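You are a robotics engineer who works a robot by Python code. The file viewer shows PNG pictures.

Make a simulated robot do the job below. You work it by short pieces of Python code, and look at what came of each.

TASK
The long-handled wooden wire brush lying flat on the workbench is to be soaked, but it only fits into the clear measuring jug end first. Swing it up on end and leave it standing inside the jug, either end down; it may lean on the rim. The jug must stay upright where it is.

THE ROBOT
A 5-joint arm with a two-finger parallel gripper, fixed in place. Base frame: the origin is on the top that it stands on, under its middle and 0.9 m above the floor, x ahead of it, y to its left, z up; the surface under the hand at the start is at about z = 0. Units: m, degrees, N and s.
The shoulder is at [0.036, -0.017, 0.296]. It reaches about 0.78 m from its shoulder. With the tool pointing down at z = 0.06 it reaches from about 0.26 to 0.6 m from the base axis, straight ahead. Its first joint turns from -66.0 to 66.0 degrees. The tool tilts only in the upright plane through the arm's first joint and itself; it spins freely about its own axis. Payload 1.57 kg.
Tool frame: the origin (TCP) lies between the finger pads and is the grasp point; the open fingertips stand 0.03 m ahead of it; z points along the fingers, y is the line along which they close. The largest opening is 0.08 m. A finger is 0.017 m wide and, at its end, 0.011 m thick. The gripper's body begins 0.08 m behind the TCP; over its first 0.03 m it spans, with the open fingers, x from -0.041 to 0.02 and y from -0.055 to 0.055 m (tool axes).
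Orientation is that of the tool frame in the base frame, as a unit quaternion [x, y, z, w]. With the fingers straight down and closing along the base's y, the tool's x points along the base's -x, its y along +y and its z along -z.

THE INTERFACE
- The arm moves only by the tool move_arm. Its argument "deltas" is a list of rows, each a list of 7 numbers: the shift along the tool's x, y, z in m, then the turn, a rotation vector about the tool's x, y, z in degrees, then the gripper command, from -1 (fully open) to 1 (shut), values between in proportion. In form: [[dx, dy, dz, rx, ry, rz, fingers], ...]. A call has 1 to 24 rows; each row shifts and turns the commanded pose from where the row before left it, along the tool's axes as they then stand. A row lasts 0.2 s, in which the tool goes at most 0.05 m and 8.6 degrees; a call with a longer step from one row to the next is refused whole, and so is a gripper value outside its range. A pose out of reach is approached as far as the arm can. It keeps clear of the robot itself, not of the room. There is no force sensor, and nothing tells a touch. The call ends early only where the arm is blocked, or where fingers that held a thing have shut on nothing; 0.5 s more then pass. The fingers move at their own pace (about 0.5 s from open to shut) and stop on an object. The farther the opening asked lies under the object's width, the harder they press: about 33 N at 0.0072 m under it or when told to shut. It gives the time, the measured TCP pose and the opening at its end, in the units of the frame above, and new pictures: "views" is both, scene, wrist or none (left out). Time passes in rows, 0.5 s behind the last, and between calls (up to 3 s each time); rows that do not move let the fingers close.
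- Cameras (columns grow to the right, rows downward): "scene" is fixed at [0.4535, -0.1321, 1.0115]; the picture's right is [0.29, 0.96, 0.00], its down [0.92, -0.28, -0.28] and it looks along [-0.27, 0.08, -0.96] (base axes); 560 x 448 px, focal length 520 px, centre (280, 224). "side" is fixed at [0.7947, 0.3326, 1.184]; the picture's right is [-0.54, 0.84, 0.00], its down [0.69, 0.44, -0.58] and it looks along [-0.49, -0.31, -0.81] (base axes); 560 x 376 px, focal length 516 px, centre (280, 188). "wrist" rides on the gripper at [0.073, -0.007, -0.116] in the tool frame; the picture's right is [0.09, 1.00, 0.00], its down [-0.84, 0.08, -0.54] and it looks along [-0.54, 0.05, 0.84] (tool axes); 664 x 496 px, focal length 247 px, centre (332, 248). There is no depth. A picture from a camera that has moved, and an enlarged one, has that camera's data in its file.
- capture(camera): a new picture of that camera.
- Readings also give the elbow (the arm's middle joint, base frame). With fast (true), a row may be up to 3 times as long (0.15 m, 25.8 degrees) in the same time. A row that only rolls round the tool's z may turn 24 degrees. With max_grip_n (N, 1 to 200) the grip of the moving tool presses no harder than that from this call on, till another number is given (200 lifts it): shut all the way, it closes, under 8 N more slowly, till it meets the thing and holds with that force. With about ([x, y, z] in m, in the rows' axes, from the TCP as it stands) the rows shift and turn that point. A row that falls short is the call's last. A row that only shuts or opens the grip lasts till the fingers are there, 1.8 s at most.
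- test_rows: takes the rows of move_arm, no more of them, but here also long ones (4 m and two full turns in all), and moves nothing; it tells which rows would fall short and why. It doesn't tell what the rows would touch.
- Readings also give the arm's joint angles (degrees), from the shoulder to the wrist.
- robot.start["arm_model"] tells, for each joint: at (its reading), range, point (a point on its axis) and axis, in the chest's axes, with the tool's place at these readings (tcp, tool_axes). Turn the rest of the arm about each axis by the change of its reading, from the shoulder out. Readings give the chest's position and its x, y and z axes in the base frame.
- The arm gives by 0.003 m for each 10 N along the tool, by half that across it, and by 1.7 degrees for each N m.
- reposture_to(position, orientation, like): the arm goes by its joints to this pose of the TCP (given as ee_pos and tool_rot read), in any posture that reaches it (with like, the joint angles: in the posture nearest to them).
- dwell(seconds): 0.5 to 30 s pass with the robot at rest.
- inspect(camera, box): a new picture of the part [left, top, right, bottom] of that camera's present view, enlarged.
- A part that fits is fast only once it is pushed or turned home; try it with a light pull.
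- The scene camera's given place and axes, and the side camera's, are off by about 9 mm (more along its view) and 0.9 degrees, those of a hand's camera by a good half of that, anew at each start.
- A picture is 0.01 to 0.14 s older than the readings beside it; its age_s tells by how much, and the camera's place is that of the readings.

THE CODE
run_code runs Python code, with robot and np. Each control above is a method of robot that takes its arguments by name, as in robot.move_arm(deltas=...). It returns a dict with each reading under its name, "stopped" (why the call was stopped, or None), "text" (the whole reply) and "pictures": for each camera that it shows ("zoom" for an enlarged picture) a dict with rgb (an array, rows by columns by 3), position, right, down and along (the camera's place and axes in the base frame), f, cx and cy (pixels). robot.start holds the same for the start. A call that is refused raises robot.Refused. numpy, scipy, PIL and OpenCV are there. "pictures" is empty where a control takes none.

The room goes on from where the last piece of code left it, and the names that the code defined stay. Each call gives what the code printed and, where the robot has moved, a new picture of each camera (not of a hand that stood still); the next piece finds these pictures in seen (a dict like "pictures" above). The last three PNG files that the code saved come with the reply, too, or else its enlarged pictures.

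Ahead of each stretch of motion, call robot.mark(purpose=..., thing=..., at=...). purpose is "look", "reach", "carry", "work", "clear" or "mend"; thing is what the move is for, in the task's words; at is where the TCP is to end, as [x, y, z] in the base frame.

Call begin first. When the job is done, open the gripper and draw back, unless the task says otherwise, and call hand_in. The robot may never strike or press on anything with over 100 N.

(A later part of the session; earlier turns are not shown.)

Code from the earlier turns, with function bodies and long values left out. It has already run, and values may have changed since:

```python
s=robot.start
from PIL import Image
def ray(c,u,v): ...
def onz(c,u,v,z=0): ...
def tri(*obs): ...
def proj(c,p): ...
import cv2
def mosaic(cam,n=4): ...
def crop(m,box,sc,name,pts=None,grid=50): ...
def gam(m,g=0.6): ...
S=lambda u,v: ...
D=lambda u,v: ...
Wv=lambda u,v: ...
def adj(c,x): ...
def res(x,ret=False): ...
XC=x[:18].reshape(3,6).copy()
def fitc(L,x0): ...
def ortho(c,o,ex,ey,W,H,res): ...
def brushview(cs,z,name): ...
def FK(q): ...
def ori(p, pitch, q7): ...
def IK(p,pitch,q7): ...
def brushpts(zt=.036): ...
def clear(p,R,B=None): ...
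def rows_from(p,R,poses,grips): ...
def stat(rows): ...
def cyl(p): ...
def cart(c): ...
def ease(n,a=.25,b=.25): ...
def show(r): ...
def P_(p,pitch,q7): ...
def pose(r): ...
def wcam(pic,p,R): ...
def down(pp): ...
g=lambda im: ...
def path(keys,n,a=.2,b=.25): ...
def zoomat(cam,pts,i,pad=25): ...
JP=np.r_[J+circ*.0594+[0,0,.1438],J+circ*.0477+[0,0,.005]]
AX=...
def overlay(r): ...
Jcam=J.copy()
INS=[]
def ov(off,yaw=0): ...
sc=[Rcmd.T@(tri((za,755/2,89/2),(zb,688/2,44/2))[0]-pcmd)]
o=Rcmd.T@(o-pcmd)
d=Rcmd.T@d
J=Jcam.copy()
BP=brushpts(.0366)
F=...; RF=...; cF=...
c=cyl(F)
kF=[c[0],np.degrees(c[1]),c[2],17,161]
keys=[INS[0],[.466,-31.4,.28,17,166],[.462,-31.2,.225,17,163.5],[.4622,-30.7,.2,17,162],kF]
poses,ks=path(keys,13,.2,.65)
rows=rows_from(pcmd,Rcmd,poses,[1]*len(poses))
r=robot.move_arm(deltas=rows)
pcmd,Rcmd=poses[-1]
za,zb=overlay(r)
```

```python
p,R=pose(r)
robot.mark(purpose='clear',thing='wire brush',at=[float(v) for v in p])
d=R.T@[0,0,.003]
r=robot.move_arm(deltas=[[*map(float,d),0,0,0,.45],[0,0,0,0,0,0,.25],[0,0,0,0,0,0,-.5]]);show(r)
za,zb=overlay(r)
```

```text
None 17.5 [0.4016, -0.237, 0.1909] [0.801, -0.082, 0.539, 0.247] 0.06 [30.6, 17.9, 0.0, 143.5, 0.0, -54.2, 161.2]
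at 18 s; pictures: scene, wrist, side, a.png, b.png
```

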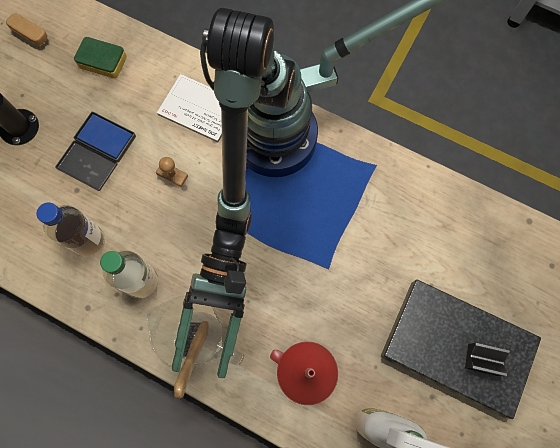

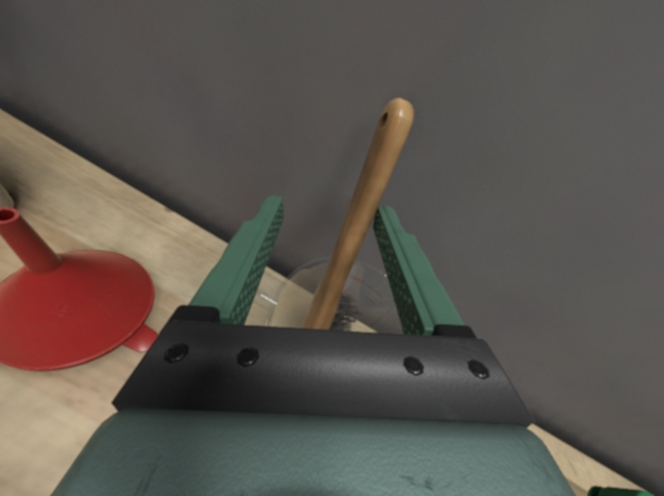

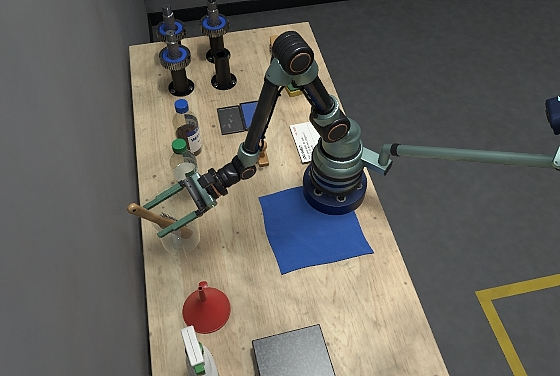

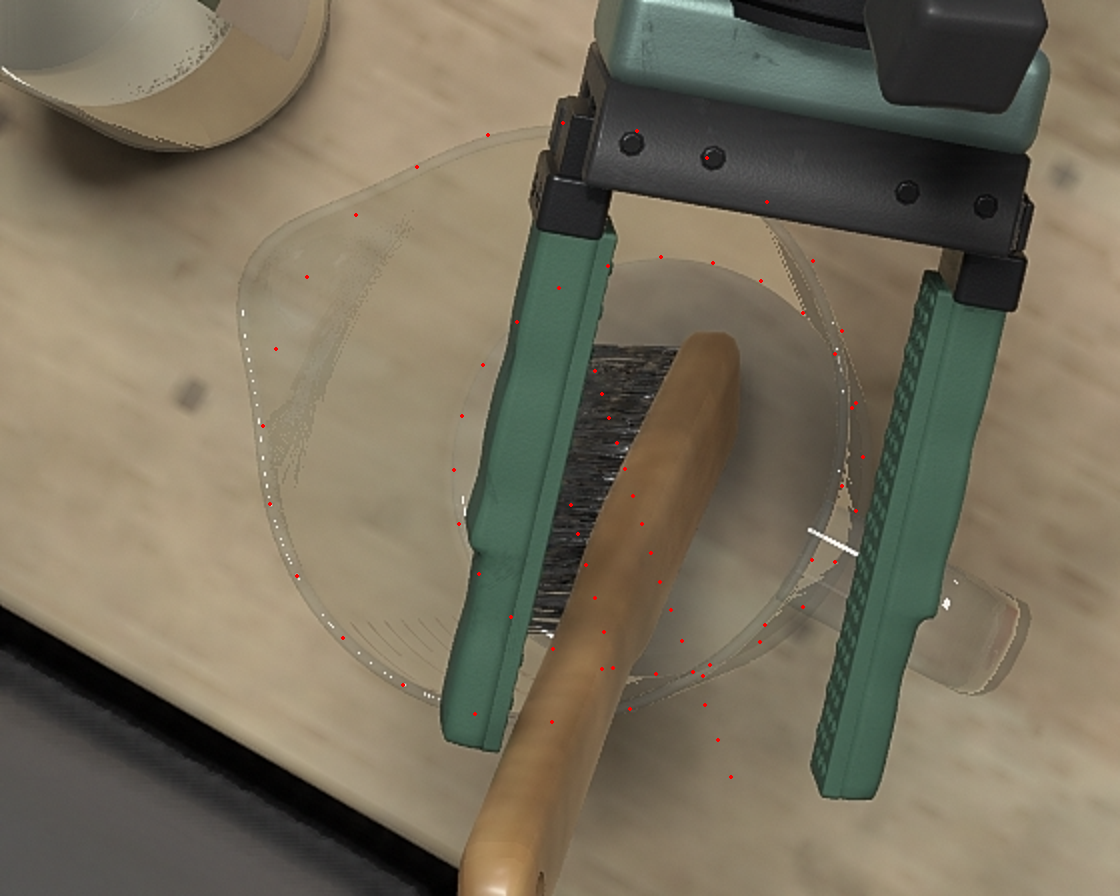

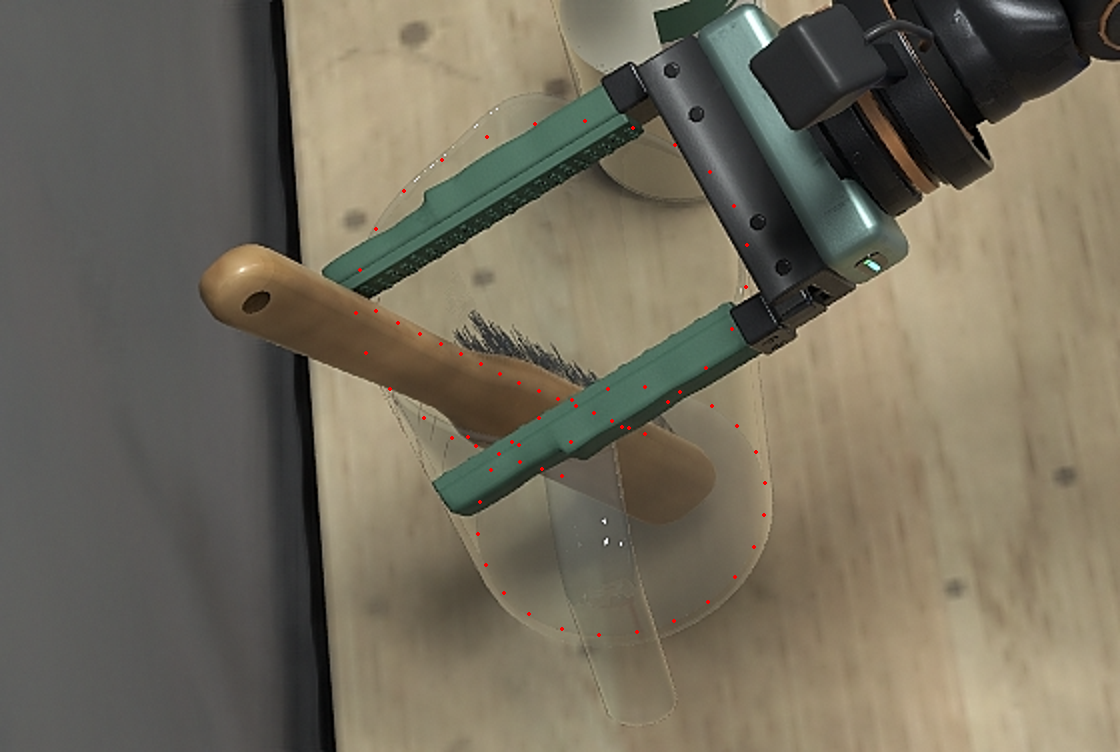

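```python
p,R=pose(r)
za=adj(robot.inspect(camera='scene',box=[140,300,265,400])['pictures']['zoom'],XC[0])
zb=adj(robot.inspect(camera='side',box=[115,180,220,256])['pictures']['zoom'],XC[1])
zc=wcam(robot.inspect(camera='wrist',box=[180,80,520,340])['pictures']['zoom'],p,R)
for n,c in zip('abc',(za,zb,zc)): crop(c,(0,0,c['rgb'].shape[1],c['rgb'].shape[0]),2,n+'.png')
```

```text
at 18 s; pictures: a.png, b.png, c.png
```

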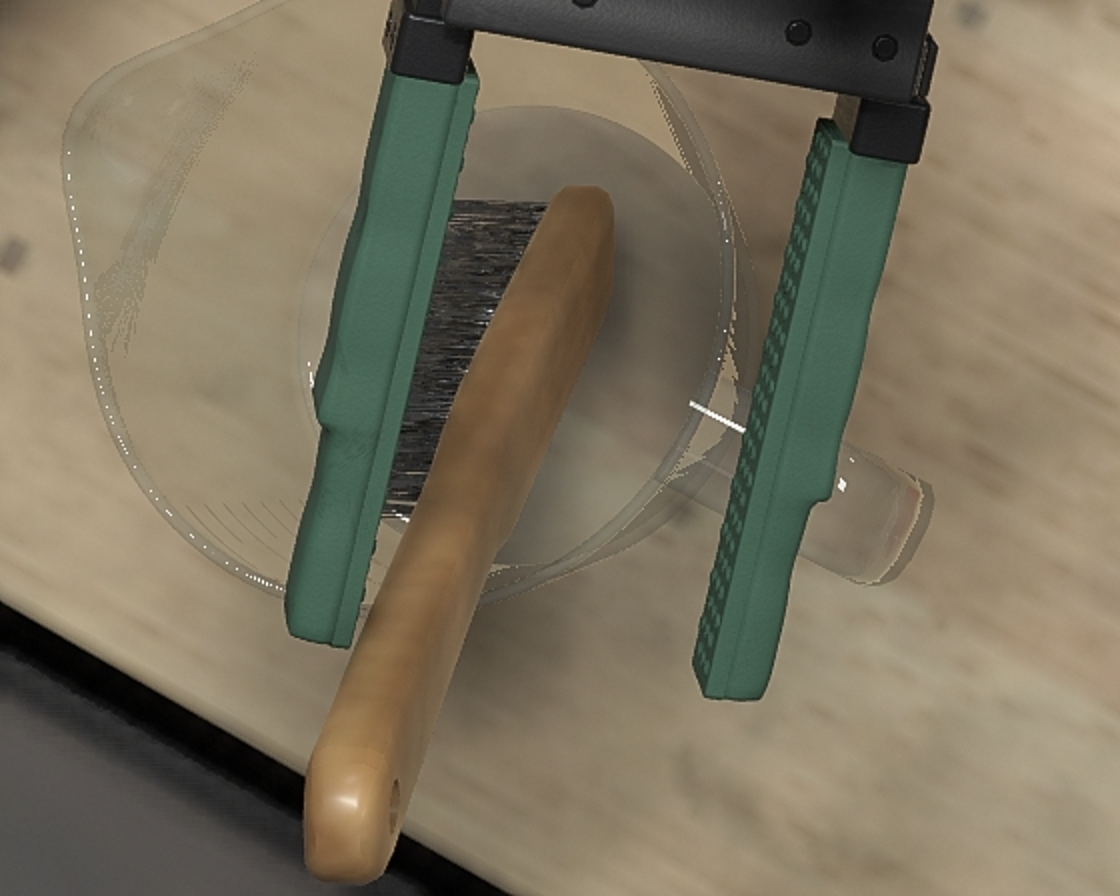

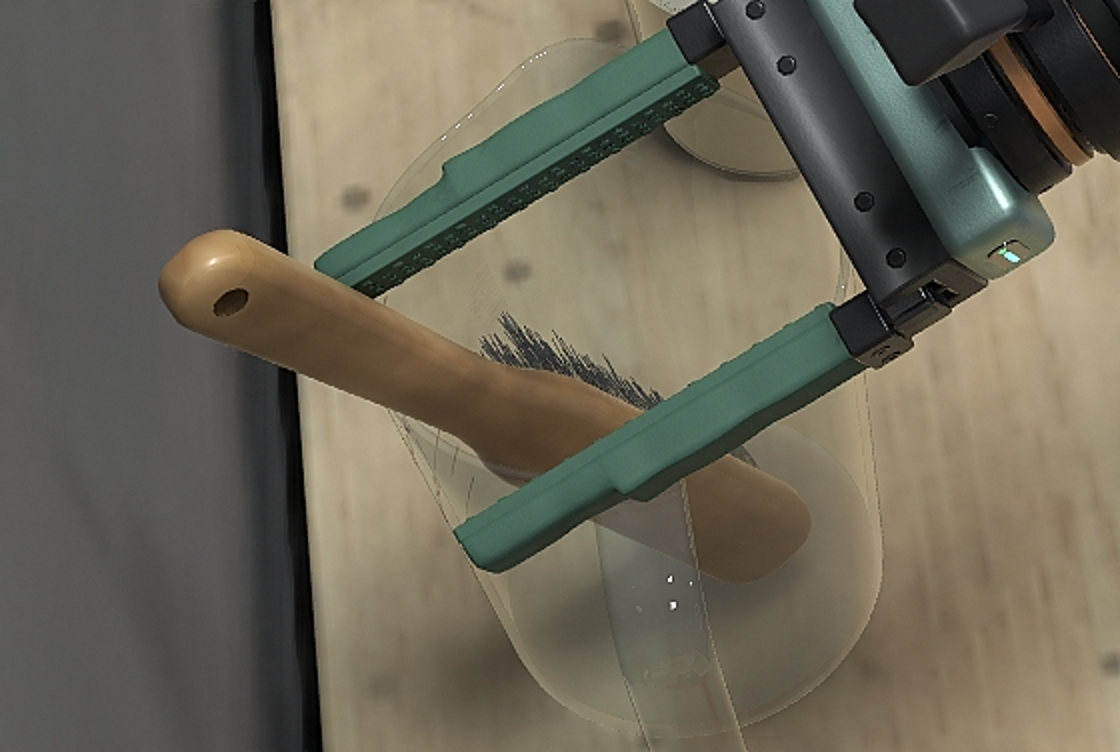

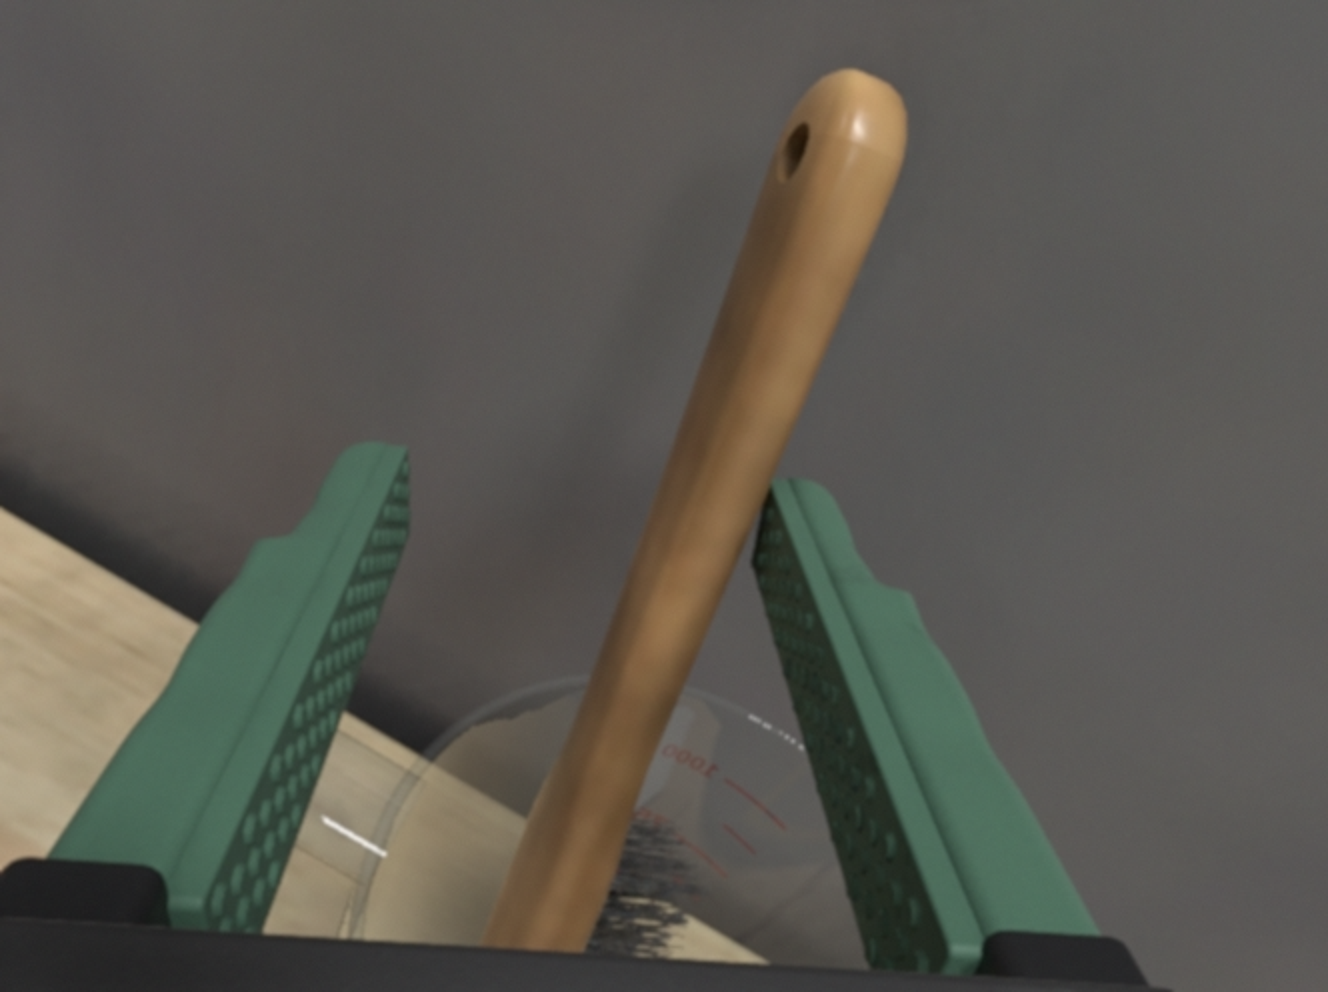

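```python
hole=tri((za,395/2,802/2),(zb,232/2,302/2),(zc,794/2,153/2));print('hole',hole)
top=tri((za,345/2,838/2),(zb,180/2,272/2));print('top',top)
bot=tri((za,580/2,232/2),(zb,790/2,548/2));print('bottom',bot)
ax=top[0]-bot[0];print('len',np.linalg.norm(ax),'lean',np.degrees(np.arccos(ax[2]/np.linalg.norm(ax))),'az',np.degrees(np.arctan2(ax[1],ax[0])))
print('wall gap',.539-(top[0][0]-top[0][1])*.7071-.008)
for f_ in(.55,.65,.73,.8,.9,1): print(f_,R.T@(bot[0]+ax*f_-p))
```

```text
hole (array([ 0.4432, -0.2679,  0.24  ]), array([0.0004, 0.0004, 0.0002]))
top (array([ 0.4469, -0.2754,  0.2505]), array([0.0011, 0.0011]))
bottom (array([ 0.3351, -0.2423,  0.0021]), array([0.0011, 0.0011]))
len 0.2743744073788671 lean 25.15135617867709 az -16.44206916799853
wall gap 0.02029148040387386
0.55 [-0.0524  0.0063  0.0227]
0.65 [-0.0259  0.0123  0.0262]
0.73 [-0.0046  0.0171  0.0289]
0.8 [0.014  0.0214 0.0313]
0.9 [0.0405 0.0274 0.0347]
1 [0.067  0.0334 0.0382]
at 18 s; pictures: none, as the robot has not moved
```

```python
pcmd=F+[0,0,.003];c=cyl(pcmd);a0=np.degrees(c[1])
keys=[[c[0],a0,c[2],17,161],[.457,a0-.2,.212,20,161],[.44,a0+.3,.27,27,161],[.405,-28,.33,38,161]]
poses,ks=path(keys,9,.5,.3)
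gr=[-.65,-.8,-1]+[-1]*6
line=bot[0]+np.linspace(0,1,80)[:,None]*ax
ok=True
for (pp,RR),k,g_ in zip(poses,ks,gr):
    w=.04*(1-g_)/2
    fp=pp+np.array([[x_,sg*(w+t_),z_] for x_ in(-.0085,.0085) for sg in(-1,1) for t_ in(0,.012) for z_ in np.linspace(-.08,.03,12)])@RR.T
    d=np.linalg.norm(fp[:,None]-line[None],axis=2).min();e=IK(pp,k[3],k[4])[0][3]
    print(k.round(3),round(d,4),fp[:,2].min().round(3),e.round(1));ok&=e<146.7 and fp[:,2].min()>.152
rows=rows_from(pcmd,RF,poses,gr);t=robot.test_rows(deltas=rows)['text'];print(stat(rows),t)
if ok and 'every row' in t:
    robot.mark(purpose='clear',thing='wire brush',at=[float(v) for v in poses[-1][0]])
    r=robot.move_arm(deltas=rows);show(r);pcmd,Rcmd=poses[-1]
    za=adj(robot.inspect(camera='scene',box=[125,285,270,401])['pictures']['zoom'],XC[0])
    zb=adj(robot.inspect(camera='side',box=[105,165,235,260])['pictures']['zoom'],XC[1])
    for n,c in zip('ab',(za,zb)): crop(c,(0,0,c['rgb'].shape[1],c['rgb'].shape[0]),2,n+'.png',proj(c,np.r_[JP,[top[0],hole[0]]]))
```

```text
[  0.464 -30.777   0.193  17.459 161.   ] 0.0153 0.163 144.1
[  0.46  -30.852   0.203  18.734 161.   ] 0.0219 0.171 145.0
[  0.455 -30.845   0.218  20.777 161.   ] 0.0322 0.184 145.9
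[  0.449 -30.684   0.241  23.362 161.   ] 0.043 0.206 145.9
[  0.44  -30.379   0.269  26.821 161.   ] 0.0584 0.233 144.5
[  0.428 -29.719   0.294  30.897 161.   ] 0.0774 0.257 142.0
[  0.416 -28.813   0.314  34.776 161.   ] 0.0967 0.277 139.0
[  0.408 -28.205   0.326  37.19  161.   ] 0.1089 0.288 136.8
[  0.405 -28.      0.33   38.    161.   ] 0.113 0.292 136.0
(9, np.float64(0.02908183444220871), np.float64(4.129508796602927)) every row is in reach
None 19.8 [0.3584, -0.1911, 0.3292] [0.896, -0.072, 0.402, 0.174] 0.0801 [28.0, -27.4, 0.0, 135.9, 0.0, 19.5, 161.1]
at 20 s; pictures: scene, wrist, side, a.png, b.png
```

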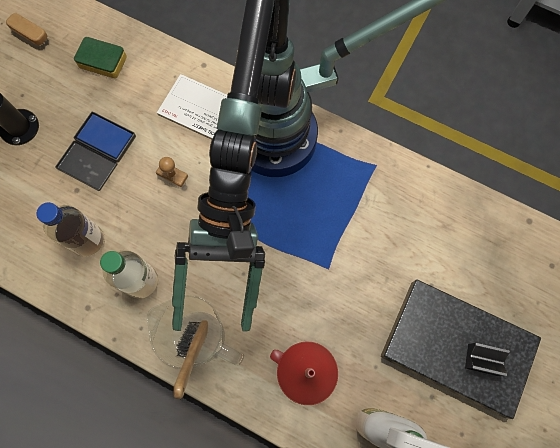

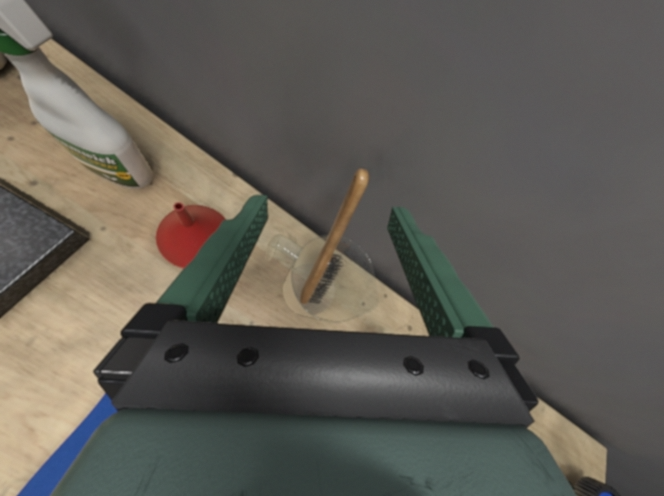

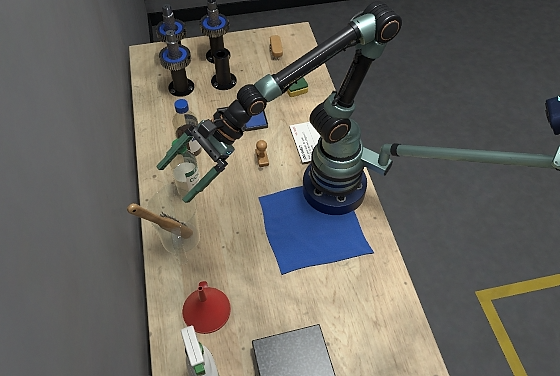

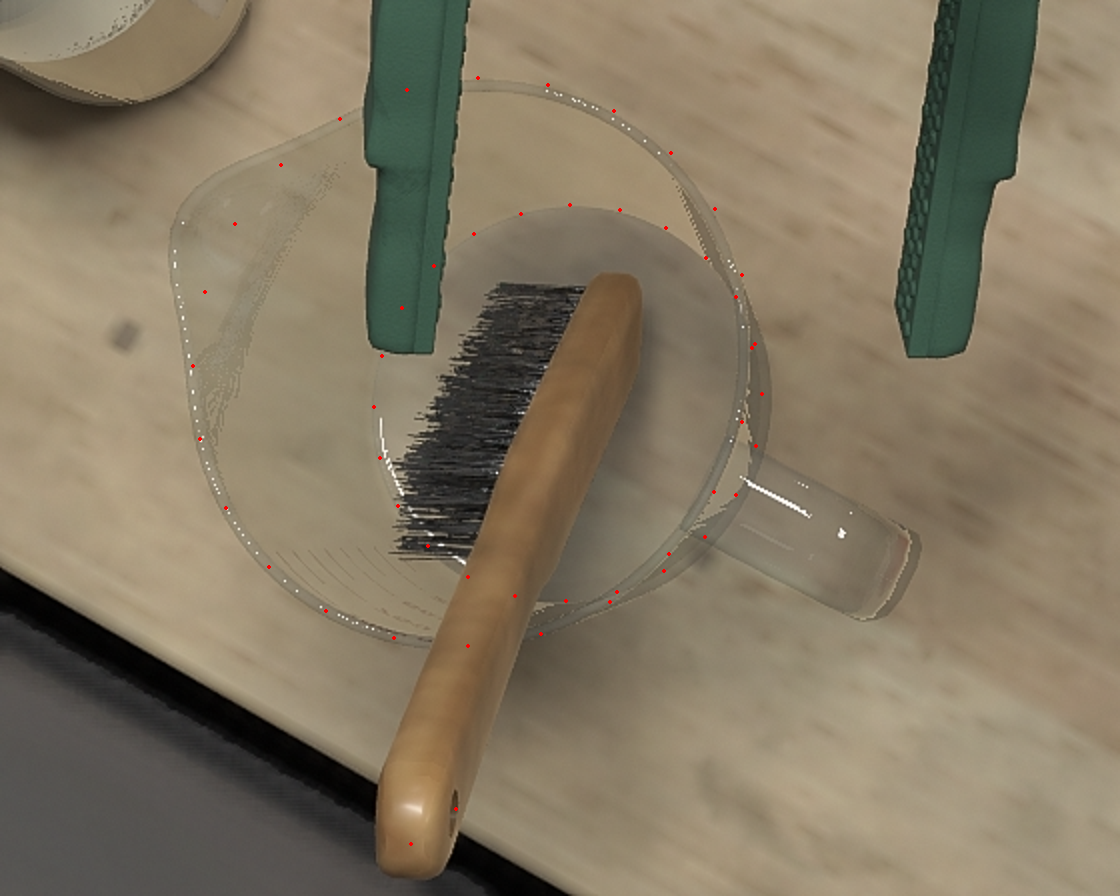

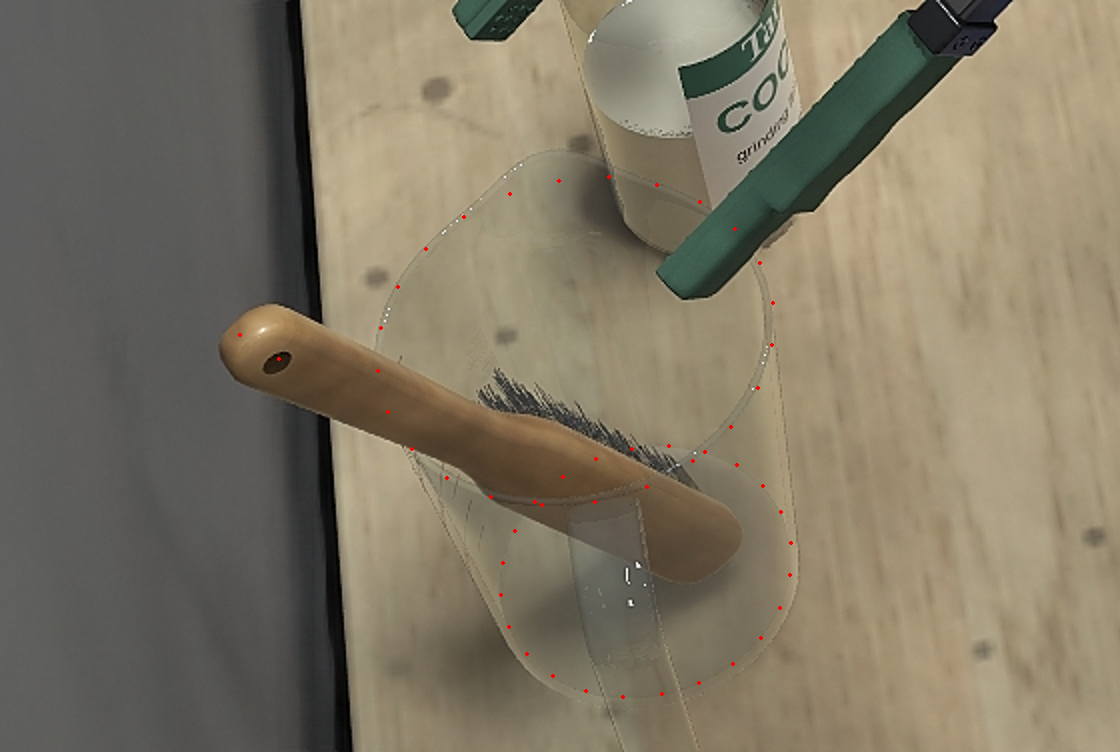

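```python
z2=robot.inspect(camera='scene',box=[125,285,270,401])['pictures']['zoom']['rgb']
m=cv2.matchTemplate(g(z2)[360:448,170:260],g(za['rgb'])[380:442,185:235],cv2.TM_CCOEFF_NORMED)
print('handle shift px',np.array(cv2.minMaxLoc(m)[3])-[15,20])
out=[]
for cam in('scene','side'):
    n=robot.capture(camera=cam)['pictures'][cam]['rgb']
    out.append(np.hstack([n,np.clip(np.abs(n.astype(int)-s['pictures'][cam]['rgb'])*3,0,255).astype(np.uint8)]))
Image.fromarray(np.vstack(out)).save('a.png')
```

```text
handle shift px [0 0]
at 20 s; pictures: a.png
```

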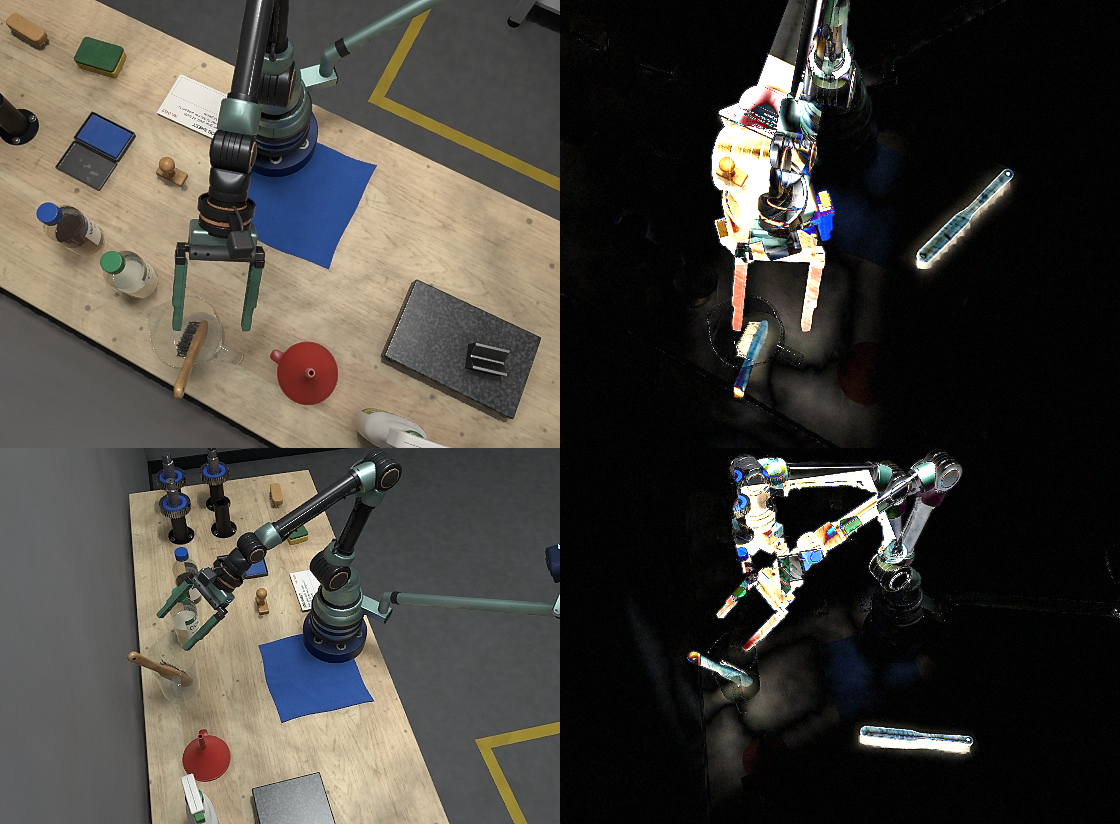

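Request:
hand_in()

```text
Handed in.
```

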